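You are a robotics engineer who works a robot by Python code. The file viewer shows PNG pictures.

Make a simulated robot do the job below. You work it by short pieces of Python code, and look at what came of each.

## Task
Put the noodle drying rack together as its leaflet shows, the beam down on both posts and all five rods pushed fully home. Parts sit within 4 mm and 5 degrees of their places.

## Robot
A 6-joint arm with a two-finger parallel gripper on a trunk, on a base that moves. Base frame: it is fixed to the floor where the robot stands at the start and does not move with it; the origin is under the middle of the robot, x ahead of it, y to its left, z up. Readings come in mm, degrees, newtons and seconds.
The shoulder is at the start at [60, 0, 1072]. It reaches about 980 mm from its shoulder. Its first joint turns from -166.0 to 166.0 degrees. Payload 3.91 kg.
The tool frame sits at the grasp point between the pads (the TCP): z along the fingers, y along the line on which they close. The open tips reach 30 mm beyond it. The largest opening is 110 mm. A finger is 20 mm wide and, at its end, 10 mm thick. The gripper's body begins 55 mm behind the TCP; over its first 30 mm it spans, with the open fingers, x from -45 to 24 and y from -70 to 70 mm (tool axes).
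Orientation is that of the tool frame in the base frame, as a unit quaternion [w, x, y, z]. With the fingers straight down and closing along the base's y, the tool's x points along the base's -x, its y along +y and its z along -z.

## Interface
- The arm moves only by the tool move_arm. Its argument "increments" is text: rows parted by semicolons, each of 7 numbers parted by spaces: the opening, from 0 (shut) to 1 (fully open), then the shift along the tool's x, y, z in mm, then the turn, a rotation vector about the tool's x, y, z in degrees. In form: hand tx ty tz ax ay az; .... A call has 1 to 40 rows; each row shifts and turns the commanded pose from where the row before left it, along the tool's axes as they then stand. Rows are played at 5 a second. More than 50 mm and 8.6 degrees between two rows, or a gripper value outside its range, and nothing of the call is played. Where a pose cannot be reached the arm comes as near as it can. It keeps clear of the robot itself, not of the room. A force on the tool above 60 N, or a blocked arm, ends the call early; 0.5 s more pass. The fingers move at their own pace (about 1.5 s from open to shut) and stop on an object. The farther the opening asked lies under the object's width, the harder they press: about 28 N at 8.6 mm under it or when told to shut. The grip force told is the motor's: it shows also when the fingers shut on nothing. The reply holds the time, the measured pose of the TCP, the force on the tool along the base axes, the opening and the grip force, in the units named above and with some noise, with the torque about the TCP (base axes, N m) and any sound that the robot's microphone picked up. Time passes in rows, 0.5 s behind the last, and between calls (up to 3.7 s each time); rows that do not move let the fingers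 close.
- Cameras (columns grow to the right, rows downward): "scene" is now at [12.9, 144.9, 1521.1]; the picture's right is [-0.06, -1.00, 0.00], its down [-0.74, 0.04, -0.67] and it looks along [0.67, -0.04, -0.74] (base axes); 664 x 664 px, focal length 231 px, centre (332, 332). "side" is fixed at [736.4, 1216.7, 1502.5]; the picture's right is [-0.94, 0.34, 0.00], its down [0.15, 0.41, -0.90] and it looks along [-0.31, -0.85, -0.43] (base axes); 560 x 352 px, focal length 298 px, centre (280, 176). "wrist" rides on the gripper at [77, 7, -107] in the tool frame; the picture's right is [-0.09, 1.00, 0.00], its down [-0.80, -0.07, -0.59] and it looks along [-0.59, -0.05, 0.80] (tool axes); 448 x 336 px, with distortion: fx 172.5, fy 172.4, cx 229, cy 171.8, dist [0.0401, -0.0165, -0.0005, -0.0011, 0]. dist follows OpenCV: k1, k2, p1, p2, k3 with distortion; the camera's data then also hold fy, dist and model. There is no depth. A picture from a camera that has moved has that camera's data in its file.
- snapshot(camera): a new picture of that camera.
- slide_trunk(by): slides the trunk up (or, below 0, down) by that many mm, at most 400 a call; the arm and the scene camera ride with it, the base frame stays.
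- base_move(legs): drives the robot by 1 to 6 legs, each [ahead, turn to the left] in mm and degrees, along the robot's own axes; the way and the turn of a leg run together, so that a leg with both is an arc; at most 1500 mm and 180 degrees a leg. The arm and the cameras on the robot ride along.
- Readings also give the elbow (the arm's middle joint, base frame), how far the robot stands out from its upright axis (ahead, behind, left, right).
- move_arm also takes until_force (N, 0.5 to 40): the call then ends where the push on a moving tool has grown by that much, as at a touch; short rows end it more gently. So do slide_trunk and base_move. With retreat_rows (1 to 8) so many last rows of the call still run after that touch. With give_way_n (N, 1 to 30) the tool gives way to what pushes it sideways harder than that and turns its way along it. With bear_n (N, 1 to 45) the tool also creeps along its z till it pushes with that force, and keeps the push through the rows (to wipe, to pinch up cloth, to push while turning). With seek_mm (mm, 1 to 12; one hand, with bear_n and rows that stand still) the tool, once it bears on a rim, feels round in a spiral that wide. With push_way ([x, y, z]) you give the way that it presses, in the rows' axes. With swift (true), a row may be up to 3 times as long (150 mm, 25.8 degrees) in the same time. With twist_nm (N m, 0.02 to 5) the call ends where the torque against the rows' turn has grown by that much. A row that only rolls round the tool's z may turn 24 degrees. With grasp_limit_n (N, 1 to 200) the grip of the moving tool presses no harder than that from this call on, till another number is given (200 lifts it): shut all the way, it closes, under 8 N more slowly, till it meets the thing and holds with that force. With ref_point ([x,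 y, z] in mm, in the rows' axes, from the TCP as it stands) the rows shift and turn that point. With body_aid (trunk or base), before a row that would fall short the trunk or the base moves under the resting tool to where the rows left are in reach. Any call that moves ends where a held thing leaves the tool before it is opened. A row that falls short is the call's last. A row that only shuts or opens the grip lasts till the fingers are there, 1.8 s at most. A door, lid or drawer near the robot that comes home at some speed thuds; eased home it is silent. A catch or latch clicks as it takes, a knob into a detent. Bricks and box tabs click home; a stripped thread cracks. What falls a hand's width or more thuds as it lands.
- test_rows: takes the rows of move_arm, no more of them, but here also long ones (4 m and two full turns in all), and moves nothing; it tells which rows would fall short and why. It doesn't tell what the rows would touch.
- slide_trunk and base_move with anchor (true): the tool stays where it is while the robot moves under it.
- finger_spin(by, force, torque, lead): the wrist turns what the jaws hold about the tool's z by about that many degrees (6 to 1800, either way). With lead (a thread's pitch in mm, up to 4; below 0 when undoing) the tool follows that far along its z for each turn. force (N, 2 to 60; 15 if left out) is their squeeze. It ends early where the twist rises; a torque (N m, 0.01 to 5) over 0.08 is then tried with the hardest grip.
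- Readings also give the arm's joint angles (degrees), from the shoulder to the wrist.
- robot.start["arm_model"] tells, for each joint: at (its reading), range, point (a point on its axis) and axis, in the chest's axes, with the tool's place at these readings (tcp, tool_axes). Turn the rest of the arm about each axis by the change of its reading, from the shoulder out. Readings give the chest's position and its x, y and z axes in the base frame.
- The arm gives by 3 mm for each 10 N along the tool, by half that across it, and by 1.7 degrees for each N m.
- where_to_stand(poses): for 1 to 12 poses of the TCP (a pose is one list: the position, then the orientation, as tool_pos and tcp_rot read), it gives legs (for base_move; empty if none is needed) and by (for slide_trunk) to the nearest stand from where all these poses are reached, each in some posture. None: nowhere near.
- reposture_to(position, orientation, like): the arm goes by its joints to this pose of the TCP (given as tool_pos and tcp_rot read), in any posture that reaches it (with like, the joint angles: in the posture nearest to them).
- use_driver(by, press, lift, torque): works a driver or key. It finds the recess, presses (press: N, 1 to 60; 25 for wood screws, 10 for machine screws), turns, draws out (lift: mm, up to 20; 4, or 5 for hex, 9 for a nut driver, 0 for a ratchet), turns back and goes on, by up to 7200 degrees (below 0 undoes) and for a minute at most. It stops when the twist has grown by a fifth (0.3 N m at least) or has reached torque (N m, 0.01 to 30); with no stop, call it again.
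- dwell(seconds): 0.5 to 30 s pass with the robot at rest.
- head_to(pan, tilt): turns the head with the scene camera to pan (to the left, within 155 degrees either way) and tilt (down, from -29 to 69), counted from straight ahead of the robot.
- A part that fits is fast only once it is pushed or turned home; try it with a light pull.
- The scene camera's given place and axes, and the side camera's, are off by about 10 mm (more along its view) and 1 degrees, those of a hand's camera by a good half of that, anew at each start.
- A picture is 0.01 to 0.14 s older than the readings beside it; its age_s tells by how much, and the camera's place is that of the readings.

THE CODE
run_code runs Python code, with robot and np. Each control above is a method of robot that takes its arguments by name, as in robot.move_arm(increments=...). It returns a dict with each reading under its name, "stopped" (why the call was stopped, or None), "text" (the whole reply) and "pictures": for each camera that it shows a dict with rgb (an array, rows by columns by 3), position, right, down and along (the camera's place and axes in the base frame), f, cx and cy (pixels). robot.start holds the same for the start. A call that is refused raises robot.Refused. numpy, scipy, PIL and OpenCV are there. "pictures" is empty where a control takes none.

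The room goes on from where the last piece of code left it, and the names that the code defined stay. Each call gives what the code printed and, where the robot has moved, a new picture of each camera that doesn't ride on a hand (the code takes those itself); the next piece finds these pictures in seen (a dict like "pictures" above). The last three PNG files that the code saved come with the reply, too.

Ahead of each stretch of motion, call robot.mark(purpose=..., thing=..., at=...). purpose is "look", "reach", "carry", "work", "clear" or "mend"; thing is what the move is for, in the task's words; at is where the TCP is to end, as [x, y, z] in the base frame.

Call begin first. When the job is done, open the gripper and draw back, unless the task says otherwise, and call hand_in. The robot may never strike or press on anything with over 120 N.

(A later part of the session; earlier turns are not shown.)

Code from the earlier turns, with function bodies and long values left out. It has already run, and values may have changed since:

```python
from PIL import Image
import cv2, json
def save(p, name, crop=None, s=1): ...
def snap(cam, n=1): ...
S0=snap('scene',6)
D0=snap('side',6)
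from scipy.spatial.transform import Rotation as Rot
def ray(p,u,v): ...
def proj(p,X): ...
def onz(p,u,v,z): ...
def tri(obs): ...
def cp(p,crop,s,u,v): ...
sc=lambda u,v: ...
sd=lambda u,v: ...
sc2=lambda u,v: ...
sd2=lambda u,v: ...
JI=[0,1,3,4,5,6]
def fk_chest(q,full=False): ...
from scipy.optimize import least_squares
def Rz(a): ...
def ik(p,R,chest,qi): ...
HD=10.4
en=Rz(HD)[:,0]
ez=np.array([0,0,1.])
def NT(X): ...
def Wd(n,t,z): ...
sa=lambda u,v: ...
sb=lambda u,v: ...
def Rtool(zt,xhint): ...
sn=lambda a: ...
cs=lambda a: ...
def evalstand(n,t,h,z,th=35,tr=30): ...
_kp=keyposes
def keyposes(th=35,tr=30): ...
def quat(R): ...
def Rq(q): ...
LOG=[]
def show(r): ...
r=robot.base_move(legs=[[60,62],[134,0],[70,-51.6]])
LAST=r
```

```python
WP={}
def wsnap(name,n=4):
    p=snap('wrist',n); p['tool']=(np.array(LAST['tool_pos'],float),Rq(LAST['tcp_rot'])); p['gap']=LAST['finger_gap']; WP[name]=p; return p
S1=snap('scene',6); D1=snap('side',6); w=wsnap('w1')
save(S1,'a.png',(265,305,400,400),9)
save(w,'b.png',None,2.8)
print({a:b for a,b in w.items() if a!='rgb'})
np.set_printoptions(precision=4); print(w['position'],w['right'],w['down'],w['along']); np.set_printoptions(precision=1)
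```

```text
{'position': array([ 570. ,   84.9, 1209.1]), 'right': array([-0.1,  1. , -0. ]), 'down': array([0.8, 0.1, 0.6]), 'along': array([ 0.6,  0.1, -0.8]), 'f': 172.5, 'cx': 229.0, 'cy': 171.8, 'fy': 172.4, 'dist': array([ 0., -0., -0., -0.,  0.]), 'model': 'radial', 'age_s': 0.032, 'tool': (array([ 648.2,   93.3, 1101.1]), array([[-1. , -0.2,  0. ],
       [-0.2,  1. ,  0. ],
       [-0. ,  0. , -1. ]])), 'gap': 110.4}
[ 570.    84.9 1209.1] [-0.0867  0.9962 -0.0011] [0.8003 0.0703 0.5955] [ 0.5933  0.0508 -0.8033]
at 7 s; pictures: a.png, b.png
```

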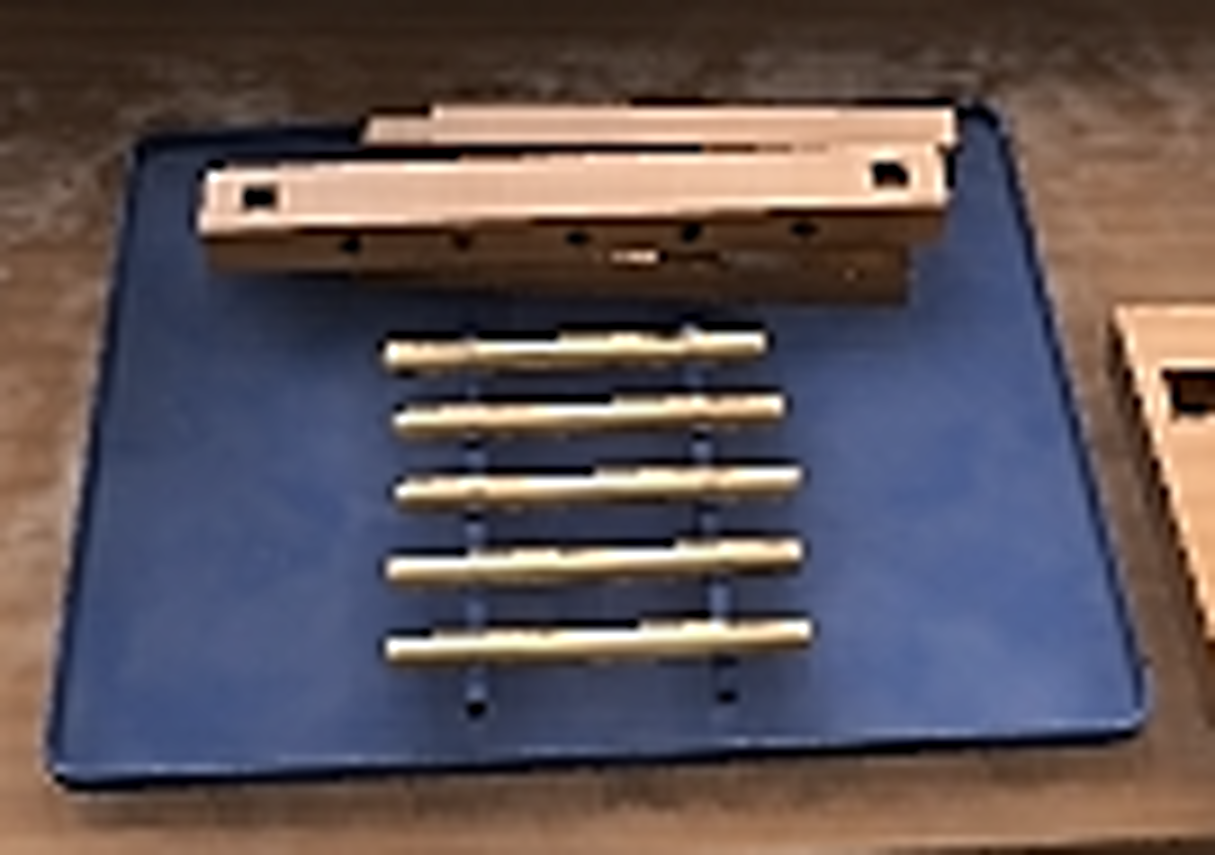

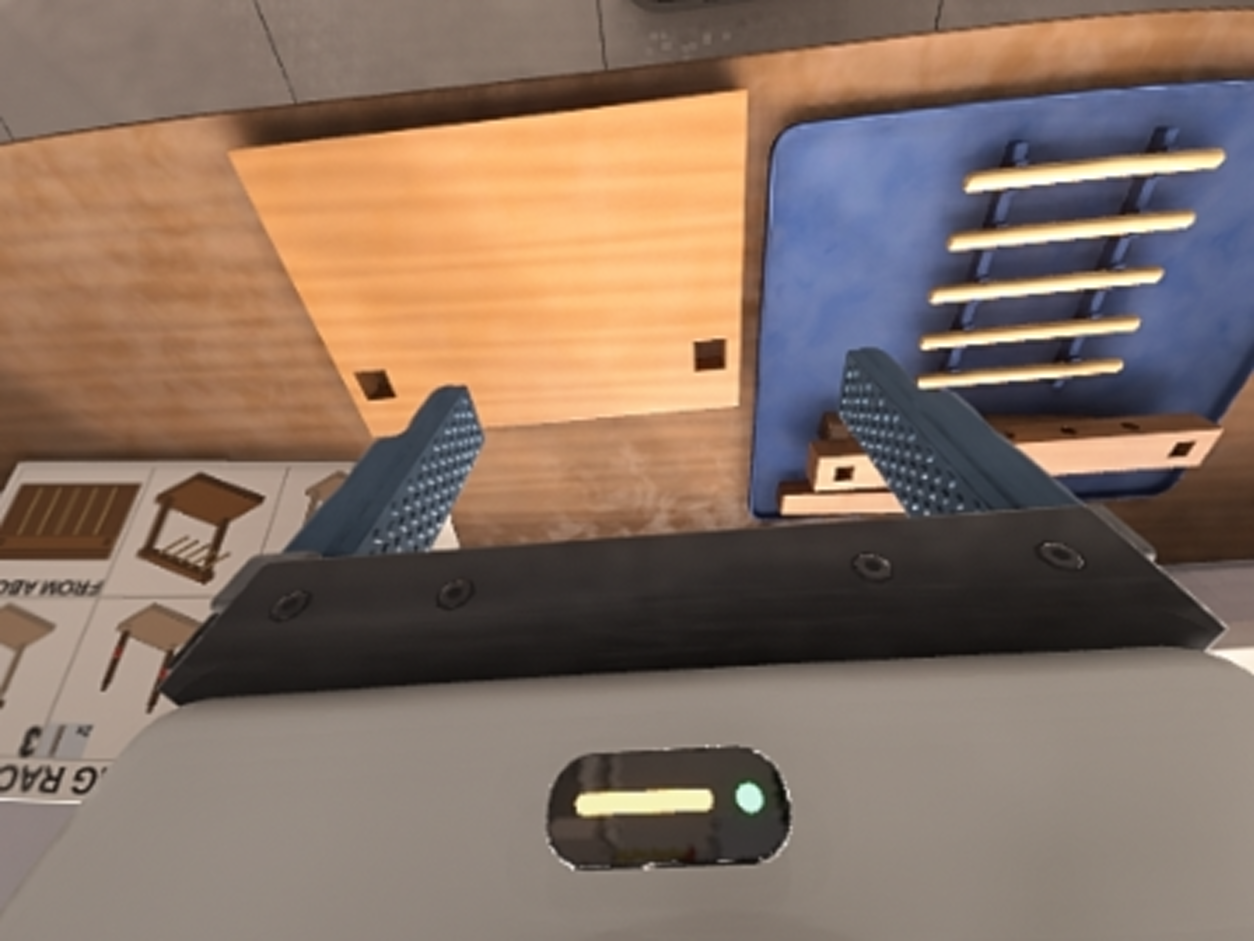

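```python
s1=lambda u,v:cp(S1,(265,305),9,u,v); w1=lambda u,v:cp(WP['w1'],(0,0),2.8,u,v)
for n,o in [('beam hL',[s1(259,196),sd2(438,720),w1(1182,450)]),('beam hR',[s1(889,175),sd2(298,298),w1(843,473)]),('hL',[s1(1195,392),sd(688,712),w1(709,354)]),('hR',[sd(574,500),w1(375,385),sc(967,194)]),
  ('FL',[s1(1113,306),sd(615,765),w1(739,405)]),('NL',[sd(990,657),w1(748,89),sc(672,402)]),('NR',[sd(808,432),w1(229,152),sc(1073,324)]),
  ('r5L',[s1(386,648),sd2(900,495),w1(1225,156)]),('r5R',[s1(812,630),sd2(770,287),w1(965,184)]),('r1L',[s1(383,354),sd2(578,622),w1(1123,366)]),('r1R',[s1(768,342),sd2(480,385),w1(918,384)])]:
    X,e=tri(o); print(n,NT(X),e,' wrist+scene only',NT(tri([x for x in o if x[0] is not D0])[0]))
from scipy.interpolate import PchipInterpolator, CubicSpline
CMD=[np.array(LAST['tool_pos'],float),Rq(LAST['tcp_rot']),1.0]
def make_path(wps,vmax=40,wmax=8,ease=True,start=None,blend=0.5):
    """wps: list of (p,R,g); corners rounded"""
    st=start or CMD
    K=[(st[0],st[1],st[2])]+[(np.array(p,float),R,g) for p,R,g in wps]
    def lerp(a,b,s):
        return (a[0]+(b[0]-a[0])*s, a[1]@Rot.from_rotvec(Rot.from_matrix(a[1].T@b[1]).as_rotvec()*s).as_matrix(), a[2]+(b[2]-a[2])*s)
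    def cost(a,b): return max(np.linalg.norm(b[0]-a[0])/vmax, np.degrees(Rot.from_matrix(a[1].T@b[1]).magnitude())/wmax,1e-6)
    D=[K[0]];cur=K[0]
    for i in range(1,len(K)):
        if i<len(K)-1:
            c=blend*min(cost(K[i-1],K[i]),cost(K[i],K[i+1]))
            a=lerp(K[i],K[i-1],c/cost(K[i-1],K[i])); b=lerp(K[i],K[i+1],c/cost(K[i],K[i+1]))
            D+=[lerp(cur,a,s) for s in np.linspace(0,1,15)[1:]]
            D+=[lerp(lerp(a,K[i],s),lerp(K[i],b,s),s) for s in np.linspace(0,1,25)[1:]]; cur=b
        else: D+=[lerp(cur,K[i],s) for s in np.linspace(0,1,15)[1:]]
    S=np.r_[0,np.cumsum([cost(D[i],D[i+1]) for i in range(len(D)-1)])];T=S[-1]
    n=max(1,int(np.ceil(T-1e-6)))
    while True:
        wv=np.ones(n)
        if ease and n>=3: wv[0]=wv[-1]=0.45
        if ease and n>=6: wv[1]=wv[-2]=0.8
        if wv.sum()>=T-1e-6: break
        n+=1
    out=[]
    for s in np.cumsum(wv)/wv.sum()*T:
        i=min(np.searchsorted(S,s-1e-9),len(S)-1);i=max(i,1); out.append(lerp(D[i-1],D[i],min(1,(s-S[i-1])/(S[i]-S[i-1]))))
    return out
def to_rows(path,start=None):
    p,R,g=start or CMD;rows=[]
    for p2,R2,g2 in path:
        d=R.T@(p2-p);a=np.degrees(Rot.from_matrix(R.T@R2).as_rotvec())
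        rows.append('%.4f %.3f %.3f %.3f %.4f %.4f %.4f'%(min(1,max(0,g2)),*d,*a));p,R=p2,R2
    return '; '.join(rows)
def curq(): return np.array(LAST['joint angles'])[JI]
def chest(): return [*LAST['chest position'],np.degrees(np.arctan2(LAST['chest axes'][0][1],LAST['chest axes'][0][0]))]
def check(path,q=None,verbose=False):
    q=curq() if q is None else q;Q=[q];E=[]
    for p,R,g in path:
        q,e=ik(p,R,chest(),q);Q.append(q);E.append(e)
    Q=np.array(Q); print('rows',len(path),'ikerr %.1f'%max(E),'max step',np.abs(np.diff(Q,axis=0)).max(0),'min',Q.min(0),'max',Q.max(0),'end',Q[-1])
    return Q[-1]
def run(path,**kw):
    global LAST,CMD
    r=robot.move_arm(increments=to_rows(path),**kw);LAST=r;LOG.append({k:v for k,v in r.items() if k!='pictures'})
    show(r)
    if r['stopped']: CMD=[np.array(r['tool_pos'],float),Rq(r['tcp_rot']),path[-1][2]]
    else:
        CMD=list(path[-1]); print('   meas-cmd',NT(np.array(r['tool_pos'])-CMD[0]),np.round(Rz(HD).T@np.degrees(Rot.from_matrix(Rq(r['tcp_rot'])@CMD[1].T).as_rotvec()),2).tolist())
    return r
def Rdown(yaw): return Rtool(-ez,-(Rz(yaw)@en))
pa=make_path([(Wd(765,130,1040),Rdown(45),0.85),(Wd(872,272,925),Rdown(90),0.7)])
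check(pa); print(robot.test_rows(increments=to_rows(pa))['text'])
for i in range(3):
    p=robot.snapshot(camera='wrist'); print(p['text'],p['pictures']['wrist']['position'])
```

```text
beam hL [870.4 428.5 839.7] [7.2, 9.9, 13.4]  wrist+scene only [849.7 417.6 857.8]
beam hR [867.9 138.2 839.2] [3.8, 9.7, 10.9]  wrist+scene only [849.2 138.1 854.2]
hL [750.   18.7 815.4] [2.1, 9.6, 11.4]  wrist+scene only [734.8  22.8 832.8]
hR [ 751.7 -276.3  812.4] [9.1, 9.6, 1.4]  wrist+scene only [ 735.9 -263.8  827.8]
FL [800.   44.9 814.4] [4.3, 7.0, 10.2]  wrist+scene only [782.7  47.5 834.3]
NL [577.4  43.  815.5] [7.9, 10.0, 4.4]  wrist+scene only [568.2  43.2 831.6]
NR [ 579.9 -297.3  815.4] [9.2, 9.8, 0.8]  wrist+scene only [ 570.9 -287.7  827. ]
r5L [648.2 370.1 805.6] [6.6, 10.9, 14.6]  wrist+scene only [635.8 361.5 825.9]
r5R [646.3 199.3 806.5] [4.4, 8.4, 11.1]  wrist+scene only [636.4 196.9 822.7]
r1L [801.5 373.4 805.2] [6.3, 10.3, 13.7]  wrist+scene only [783.6 364.8 824.2]
r1R [798.9 202.1 805.8] [6.0, 9.5, 11.9]  wrist+scene only [780.5 198.8 826.1]
rows 13 ikerr 0.0 max step [4.  4.2 4.1 0.  1.1 5.7] min [-10.5   9.   83.   -0.   51.4 -79.9] max [ 25.   45.  111.3   0.   59.6 -25. ] end [-10.5  45.   83.    0.   52.  -79.9]
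every row is in reach
taken [ 570.    84.9 1209.1]
taken [ 570.    84.9 1209.1]
taken [ 570.    84.9 1209.1]
at 7 s; pictures: scene, side
```

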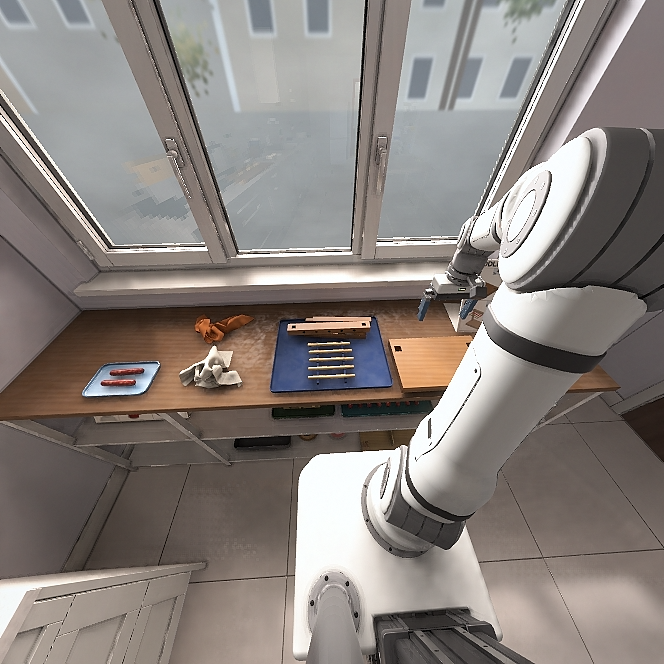

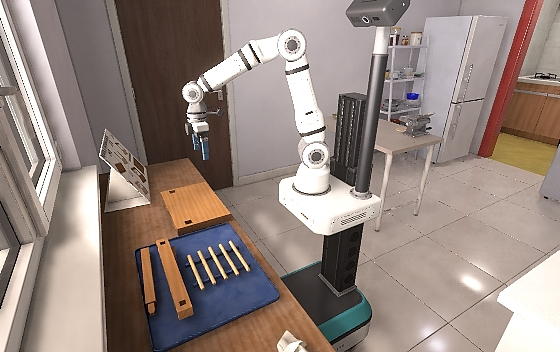

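```python
robot.mark(purpose='reach',thing='beam',at=Wd(865,275,845).tolist())
pa=make_path([(Wd(750,115,1045),Rdown(42),0.9)]); run(pa); w=wsnap('w2'); save(w,'a.png',None,2.8)
pa=make_path([(Wd(858,268,965),Rdown(90),0.75)]); run(pa); w=wsnap('w3'); save(w,'b.png',None,2.8)
S2=snap('scene',6); D2=snap('side',6); save(S2,'c.png',(370,230,590,400),6)
```

```text
t 9.6 stop None | NT [ 749.8  115.7 1045.7] F(nt) [-0.6 -0.1  0. ] T [0.04, -0.03, 0.01] gap 98.7 grip 0.0 q [5.0, 19.7, 0.0, 106.0, -0.3, 54.0, -47.2]
   > joints allow a turn about the tool's z of: [220.0, -120.0]
   meas-cmd [-0.2  0.7  0.7] [-0.3, -0.2, 0.06]
t 11.7 stop None | NT [858.8 268.5 967.9] F(nt) [ 0.1 -0.2 -0.2] T [-0.01, 0.0, 0.0] gap 82.6 grip 0.0 q [-10.4, 39.9, 0.0, 85.3, 0.0, 54.7, -79.8]
   > joints allow a turn about the tool's z of: [250.0, -90.0]
   meas-cmd [0.8 0.5 2.9] [0.0, 0.0, -0.1]
at 12 s; pictures: scene, side, a.png, b.png, c.png
```

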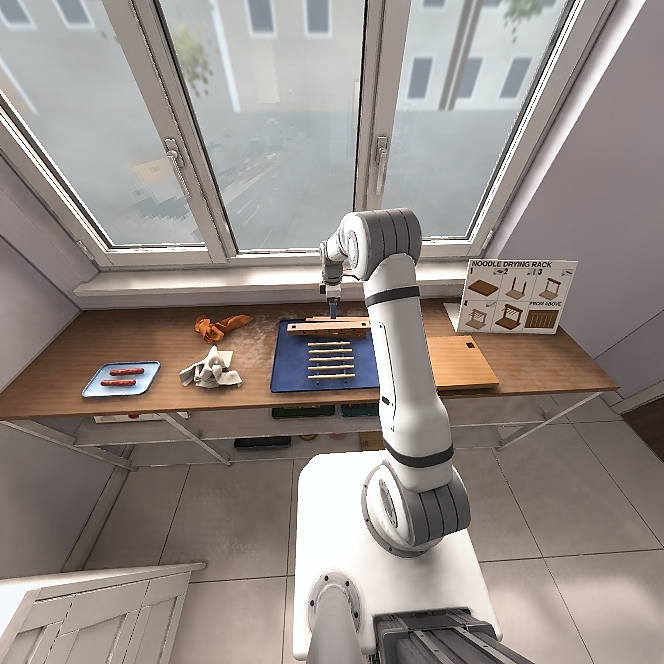

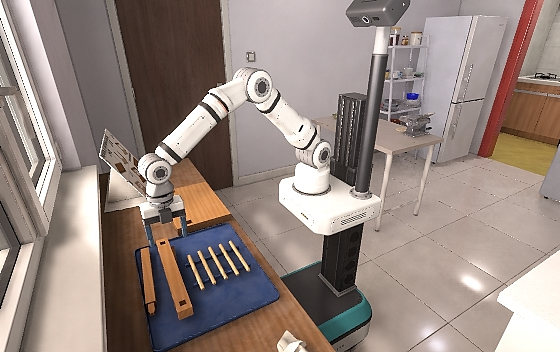

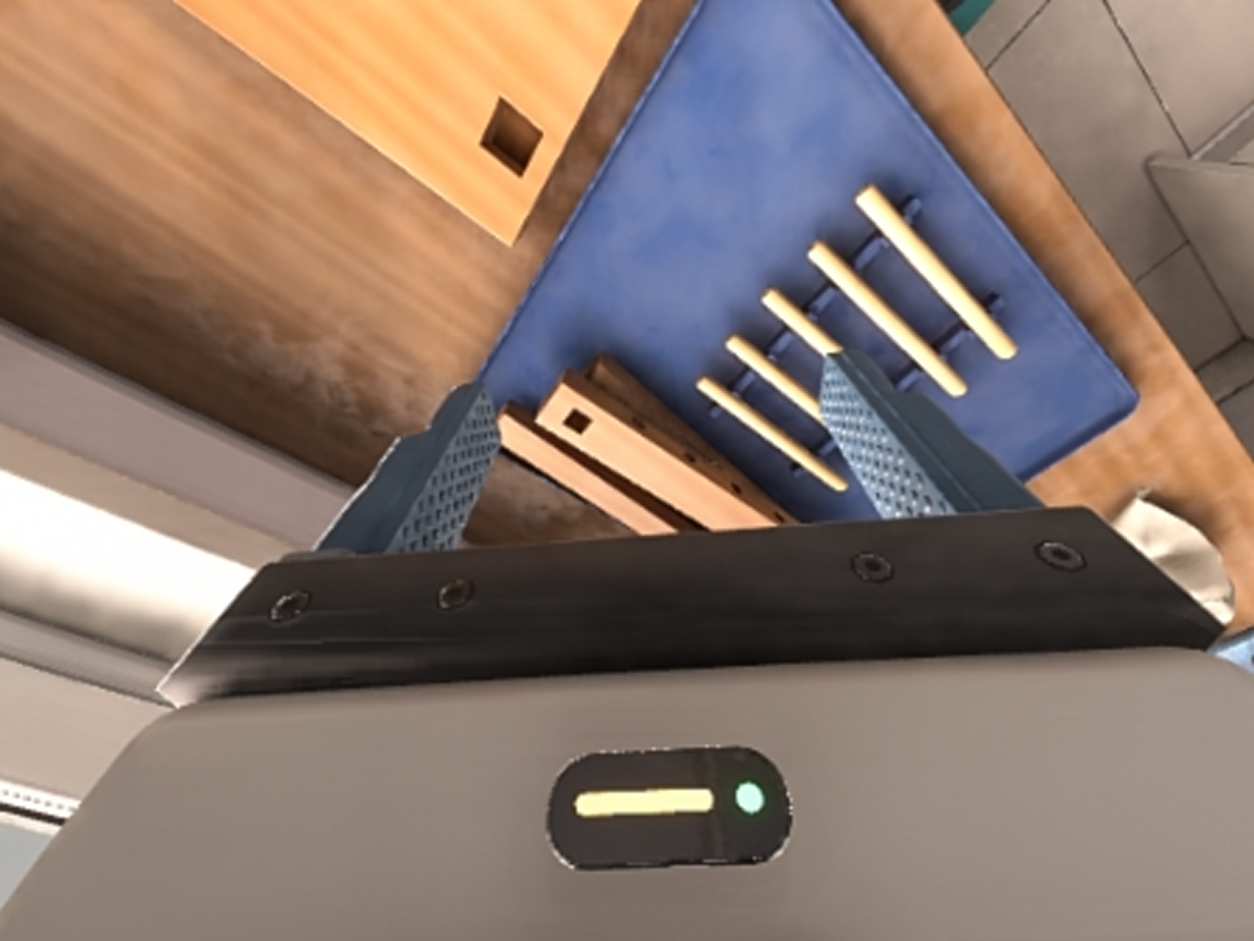

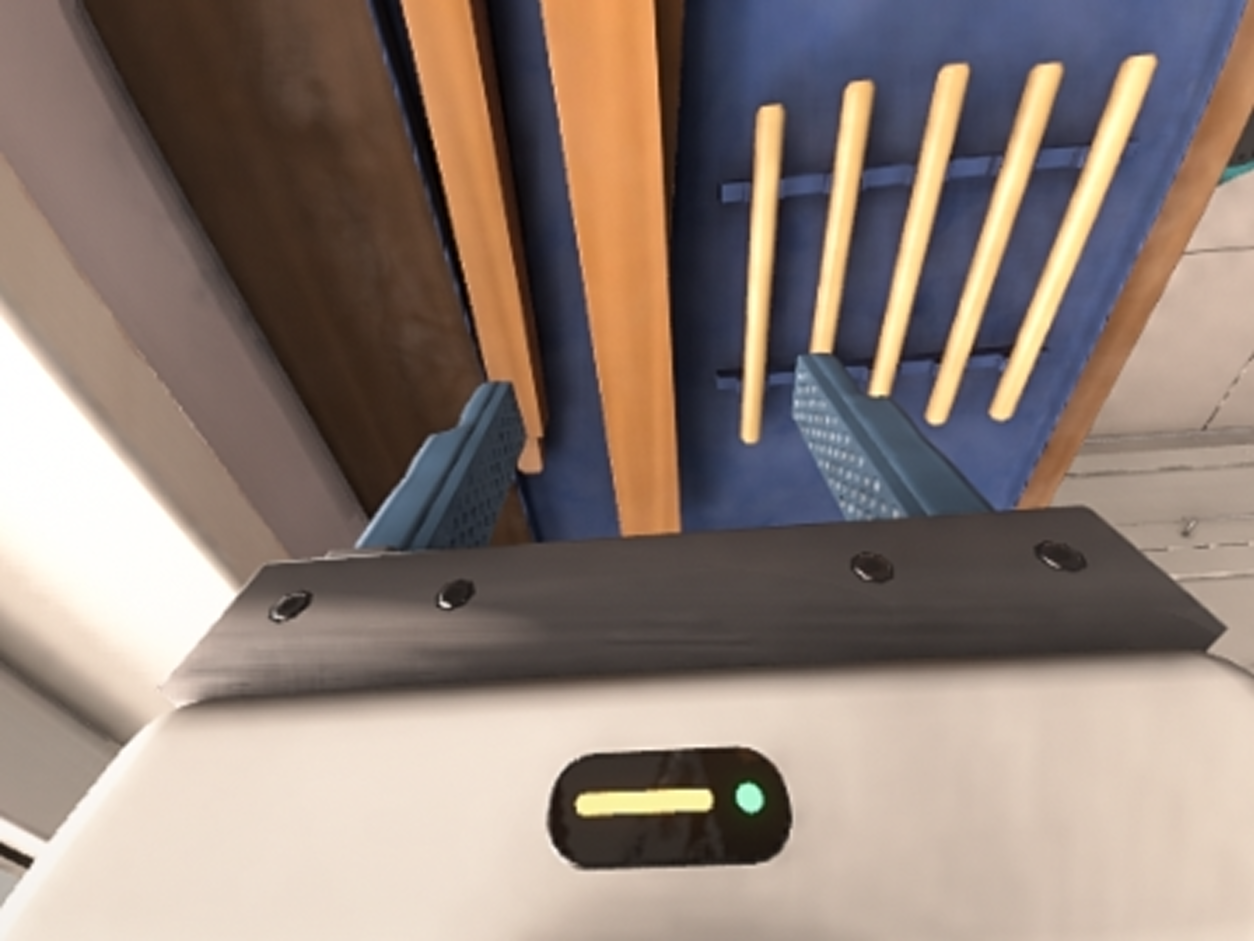

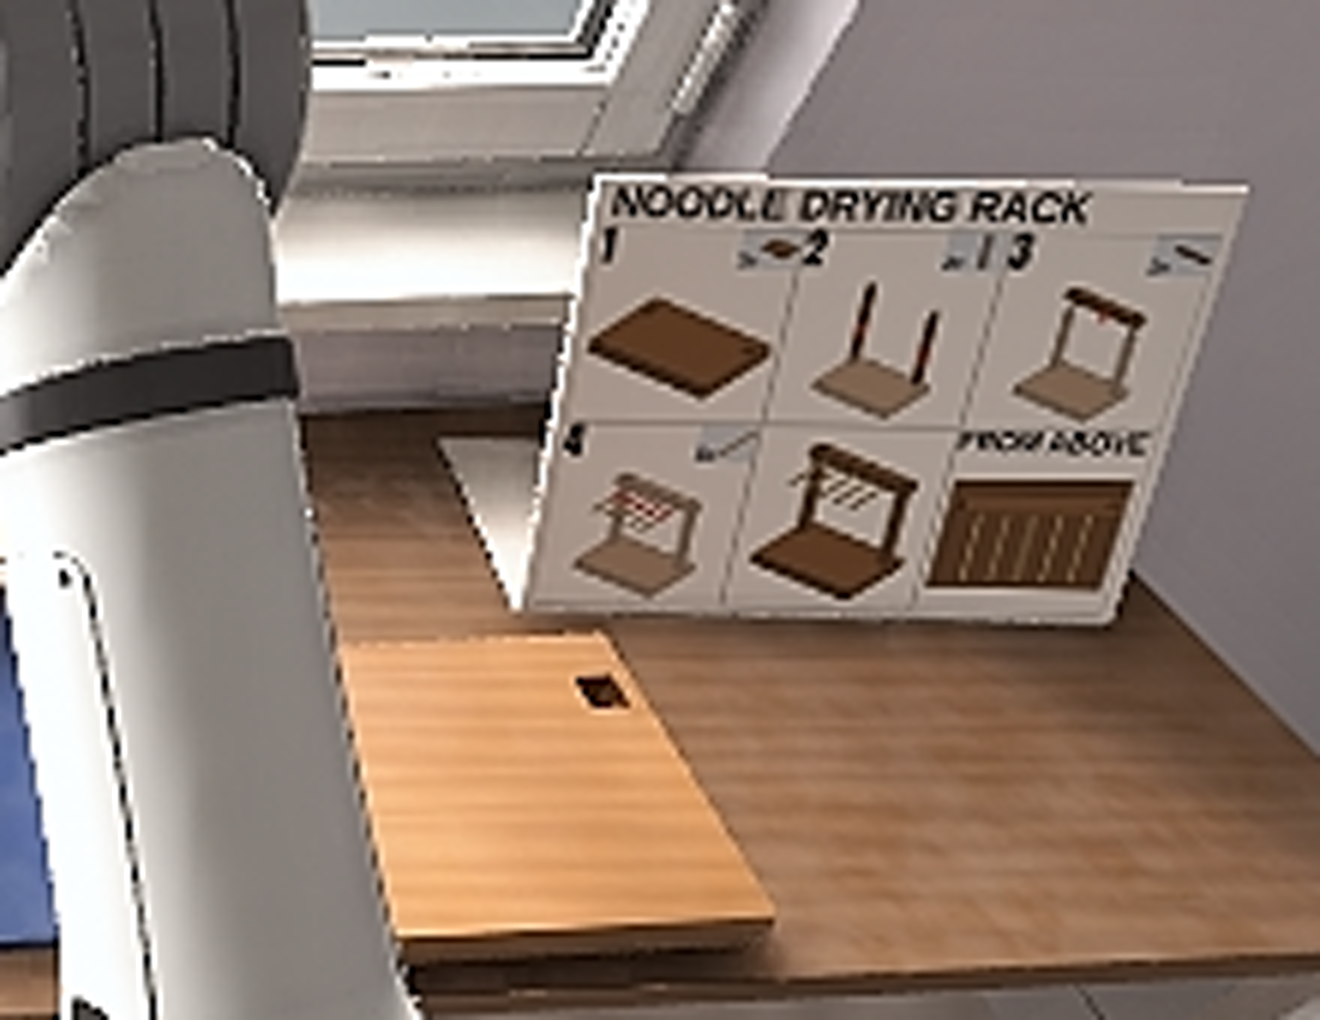

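```python
def camR(p): 
    M=np.stack([p['right'],p['down'],p['along']],1).astype(float);U,_,V=np.linalg.svd(M);return U@V
# nominal hand-eye
HE=[]
for k,p in WP.items():
    tp,tR=p['tool']; HE.append((tR.T@(p['position']-tp),Rot.from_matrix(tR.T@camR(p)).as_rotvec()))
    print(k,np.round(HE[-1][0],2).tolist(),np.round(np.degrees(HE[-1][1]),2).tolist())
def corr(p,c):
    """apply correction c (dx,dy,dz mm; rx,ry,rz deg) in the camera's own frame"""
    R=camR(p);q=dict(p);q['position']=p['position']+R@c[:3];R2=R@Rot.from_rotvec(np.radians(c[3:6])).as_matrix()
    q['right'],q['down'],q['along']=R2.T;return q
OBS=[]
def add(p,kind,crop,s,d):
    for k,(u,v) in d.items(): OBS.append((p,kind,k,crop[0]+u/s,crop[1]+v/s))
add(WP['w1'],'w',(0,0),2.8,dict(NL=(748,89),NR=(229,152),FL=(739,405),hL=(709.3,355),hR=(376.3,385.3),bR=(843,473),bL=(1182,450),bNR=(817,458),bFR=(813,489),bNL=(1222,429),bFL=(1200,465),
   r5R=(965,184),r4R=(948,243),r3R=(929,298),r2R=(920,344),r1R=(918,384),r5L=(1225,156),r4L=(1195,218),r3L=(1164,274),r2L=(1140,324),r1L=(1123,366)))
add(WP['w2'],'w',(0,0),2.8,dict(FL=(511,246),hL=(511,137.5),bR=(577,420),bNR=(564,381),bFR=(536,420),r5R=(863,191),r4R=(814,247),r3R=(767,294),r2R=(730,340),r1R=(700,381),r5L=(1011,355),r4L=(961,392),r1L=(844,487)))
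add(WP['w3'],'w',(0,0),2.8,dict(r1R=(771,104),r2R=(860,81),r3R=(954,64),r4R=(1047,63),r5R=(1141,55),r1L=(750,441),r4L=(936,422),r5L=(999,418)))
add(S1,'s',(265,305),9,dict(bL=(259,196),bR=(889,175),hL=(1195,392),FL=(1113,306),r5L=(386,648),r5R=(812,630),r1L=(383,354),r1R=(768,342),bNL=(200,230),bFL=(204,172),bNR=(947,204)))
add(S2,'s',(370,230),6,dict(hR=(601,691),FR=(603,632),NR=(774,919)))
add(S0,'s',(190,270),5,dict(FL=(622,213),FR=(972,156),NR=(1073,324),NL=(672,402),hL=(659,245),hR=(967,194)))
add(S0,'s',(200,285),10,dict(bL=(243,269),bR=(905,173),r1L=(390,412),r1R=(793,350),r5L=(388,685),r5R=(830,610)))
add(D0,'d',(90,120),7,dict(FL=(615,765),FR=(495,507),NR=(808,432),NL=(990,657),hL=(688,712),hR=(574,500)))
add(D0,'d',(120,200),7,dict(bL=(438,720),bR=(298,298),bNL=(507,748),bFL=(403,785),bNR=(328,262),r1L=(578,622),r1R=(480,385),r5L=(900,495),r5R=(770,287)))
names=sorted({o[2] for o in OBS})
X0=np.array([tri([(o[0],o[3],o[4]) for o in OBS if o[2]==n])[0] for n in names])
def f(x):
    C={'w':x[:6],'s':x[6:12],'d':x[12:18]};X=x[18:].reshape(-1,3);r=[]
    cache={}
    for p,kind,k,u,v in OBS:
        if id(p) not in cache: cache[id(p)]=corr(p,C[kind])
        r+=list((proj(cache[id(p)],X[names.index(k)])[0]-[u,v])/0.5)
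    r+=list(x[:6]/[4,4,6,.5,.5,.5])+list(x[6:12]/[7,7,12,.8,.8,.8])+list(x[12:18]/[7,7,12,.8,.8,.8])
    return np.array(r)
s=least_squares(f,np.r_[np.zeros(18),X0.ravel()],loss='soft_l1')
print(np.round(s.x[:18].reshape(3,6),2).tolist(),'rms',np.sqrt(np.mean(s.fun**2))*0.5)
cov=np.linalg.inv(s.jac.T@s.jac);sdv=np.sqrt(np.diag(cov));print('sd',np.round(sdv[:6],2).tolist())
PTS={n:NT(X) for n,X in zip(names,s.x[18:].reshape(-1,3))}
for i,n in enumerate(names): print(n,PTS[n],sdv[18+3*i:21+3*i])
CAL={'w':s.x[:6],'s':s.x[6:12],'d':s.x[12:18]}
```

```text
w1 [78.47, 5.29, -108.0] [-27.62, -30.24, 91.43]
w2 [78.39, 7.03, -105.28] [-27.68, -30.23, 91.42]
w3 [77.04, 9.53, -107.2] [-27.55, -30.2, 91.55]
[[-1.87, 2.12, 4.51, -0.46, -0.63, 0.25], [-4.0, 0.75, -12.95, -0.14, 0.13, -0.01], [0.88, 0.35, 11.15, 0.12, 0.3, -0.22]] rms 0.24841961031185608
sd [1.71, 3.31, 4.63, 0.29, 0.26, 0.16]
FL [796.   41.1 815.7] [1.7 1.5 6. ]
FR [ 794.6 -298.9  816.1] [3.7 3.2 7.3]
NL [576.4  42.9 814.2] [1.3 1.2 5.7]
NR [ 575.  -297.5  815.9] [2.5 2.4 6.6]
bFL [887.6 450.5 839.2] [1.6 1.8 5.5]
bFR [886.5 111.8 832.9] [4.5 2.9 8.8]
bL [869.  425.8 838.8] [1.5 1.7 5.4]
bNL [850.4 450.4 837.2] [1.5 1.7 5.4]
bNR [844.7 110.5 838.7] [1.7 1.7 5.8]
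bR [864.  134.8 840. ] [1.5 1.6 5.7]
hL [746.4  16.  816.5] [1.5 1.4 5.9]
hR [ 745.3 -274.5  816.7] [3.2 2.7 7.1]
r1L [799.8 370.8 803.8] [1.1 1.2 5.4]
r1R [797.1 198.9 805.6] [1.1 1.2 5.4]
r2L [ 662.8  154.6 1024.1] [17661040.6 68166071.  66219409.4]
r2R [760.4 195.1 804.6] [1.  1.1 5.5]
r3L [   40.4 -1484.1  2726. ] [3.8e+07 2.2e+08 2.2e+08]
r3R [722.3 193.6 803.6] [1.  1.  5.4]
r4L [684.7 368.1 804. ] [1.  1.3 5.4]
r4R [683.2 197.2 802.6] [0.9 0.8 5.3]
r5L [647.1 369.3 803.7] [1.  1.  5.3]
r5R [645.2 197.8 803.1] [0.9 0.7 5.2]
at 12 s; pictures: none, as the robot has not moved
```

```python
g0=cv2.cvtColor(WP['w3']['rgb'],cv2.COLOR_RGB2GRAY).astype(np.float32)[10:120,100:420]
def fkw(r):
    p,R=fk_chest(np.array(r['joint angles'])[JI]);A=np.array(r['chest axes']).T;return A@p+np.array(r['chest position']),A@R
print('cmd',NT(CMD[0]),'last',NT(LAST['tool_pos']),'cam',NT(WP['w3']['position']),'fk',NT(fkw(LAST)[0]),LAST['chest position'])
for i in range(4):
    r=robot.dwell(seconds=0.5);LAST=r;LOG.append(r);p=wsnap('w3_%d'%i,3)
    g=cv2.cvtColor(p['rgb'],cv2.COLOR_RGB2GRAY).astype(np.float32)[10:120,100:420]
    M=np.eye(2,3,dtype=np.float32);cv2.findTransformECC(g0,g,M,cv2.MOTION_TRANSLATION)
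    print(r['time'],NT(r['tool_pos']),r['tcp_rot'],'cam',NT(p['position']),np.round(p['along'],4).tolist(),'fk',NT(fkw(r)[0]),r['chest position'],r['joint angles'],np.round(M[:,2],2).tolist(),r['ft_force'])
```

```text
cmd [858. 268. 965.] last [858.8 268.5 967.9] cam [ 849.1  191.5 1075.1] fk [858.  269.  967.1] [164.8, 195.7, 1071.6]
12.2 [858.4 268.6 967.4] [0.0, 0.768, -0.64, 0.0] cam [ 848.9  191.6 1074.6] [-0.0545, 0.5913, -0.8046] fk [857.5 268.9 966.4] [165.0, 195.8, 1071.6] [-10.4, 39.9, 0.0, 85.4, 0.0, 54.7, -79.8] [-0.4300000071525574, 0.4099999964237213] [-0.3, -0.9, -0.1]
12.7 [858.4 268.6 967.5] [0.0, 0.768, -0.64, 0.0] cam [ 848.8  191.6 1074.7] [-0.0542, 0.5914, -0.8046] fk [857.5 268.8 966.4] [165.0, 195.7, 1071.6] [-10.4, 39.9, 0.0, 85.4, 0.0, 54.7, -79.8] [-0.44999998807907104, 0.36000001430511475] [-0.9, -0.1, -1.2]
13.2 [858.4 268.6 967.5] [0.0, 0.768, -0.64, 0.0] cam [ 848.8  191.6 1074.7] [-0.0542, 0.5914, -0.8046] fk [857.5 268.8 966.4] [165.0, 195.7, 1071.6] [-10.4, 39.9, 0.0, 85.4, 0.0, 54.7, -79.8] [-0.4399999976158142, 0.3700000047683716] [-0.1, -0.1, 0.4]
13.8 [858.4 268.6 967.5] [0.0, 0.768, -0.64, 0.0] cam [ 848.8  191.6 1074.7] [-0.0542, 0.5914, -0.8046] fk [857.5 268.8 966.4] [165.0, 195.7, 1071.6] [-10.4, 39.9, 0.0, 85.4, 0.0, 54.7, -79.8] [-0.4399999976158142, 0.3700000047683716] [0.7, 0.2, 0.3]
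at 14 s; pictures: scene, side
```

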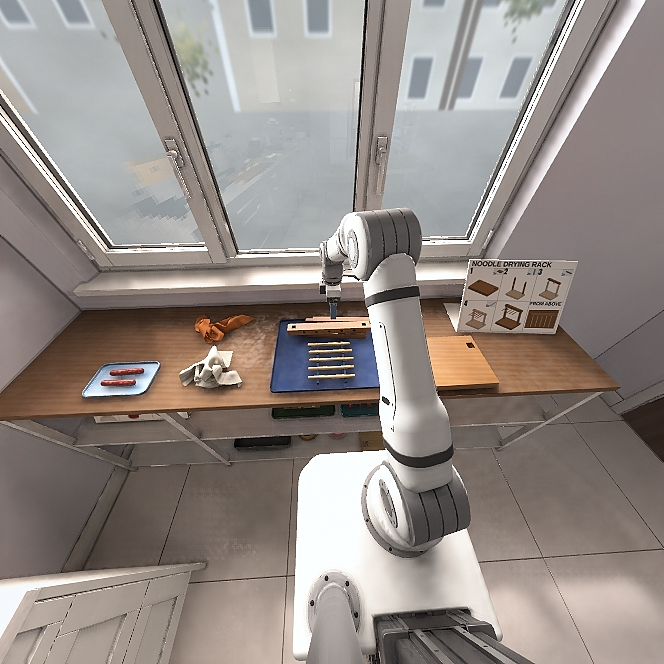

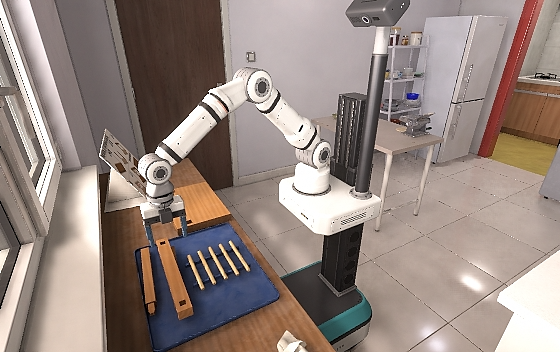

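```python
def grid(p,crop,s,name=None,step=10,gamma=1.0):
    a=np.asarray(p['rgb'])[crop[1]:crop[3],crop[0]:crop[2]]
    a=(255*(a/255.)**gamma).astype(np.uint8)
    a=cv2.resize(a,None,fx=s,fy=s,interpolation=cv2.INTER_CUBIC)
    if name: Image.fromarray(a).save(name)
    return a
A=np.vstack([np.hstack([grid(WP[k],(130,120,200,205),8,gamma=.7),grid(WP[k],(275,110,345,195),8,gamma=.7)]) for k in ('w1','w3_3')])
Image.fromarray(A).save('a.png')
```

```text
at 14 s; pictures: a.png
```

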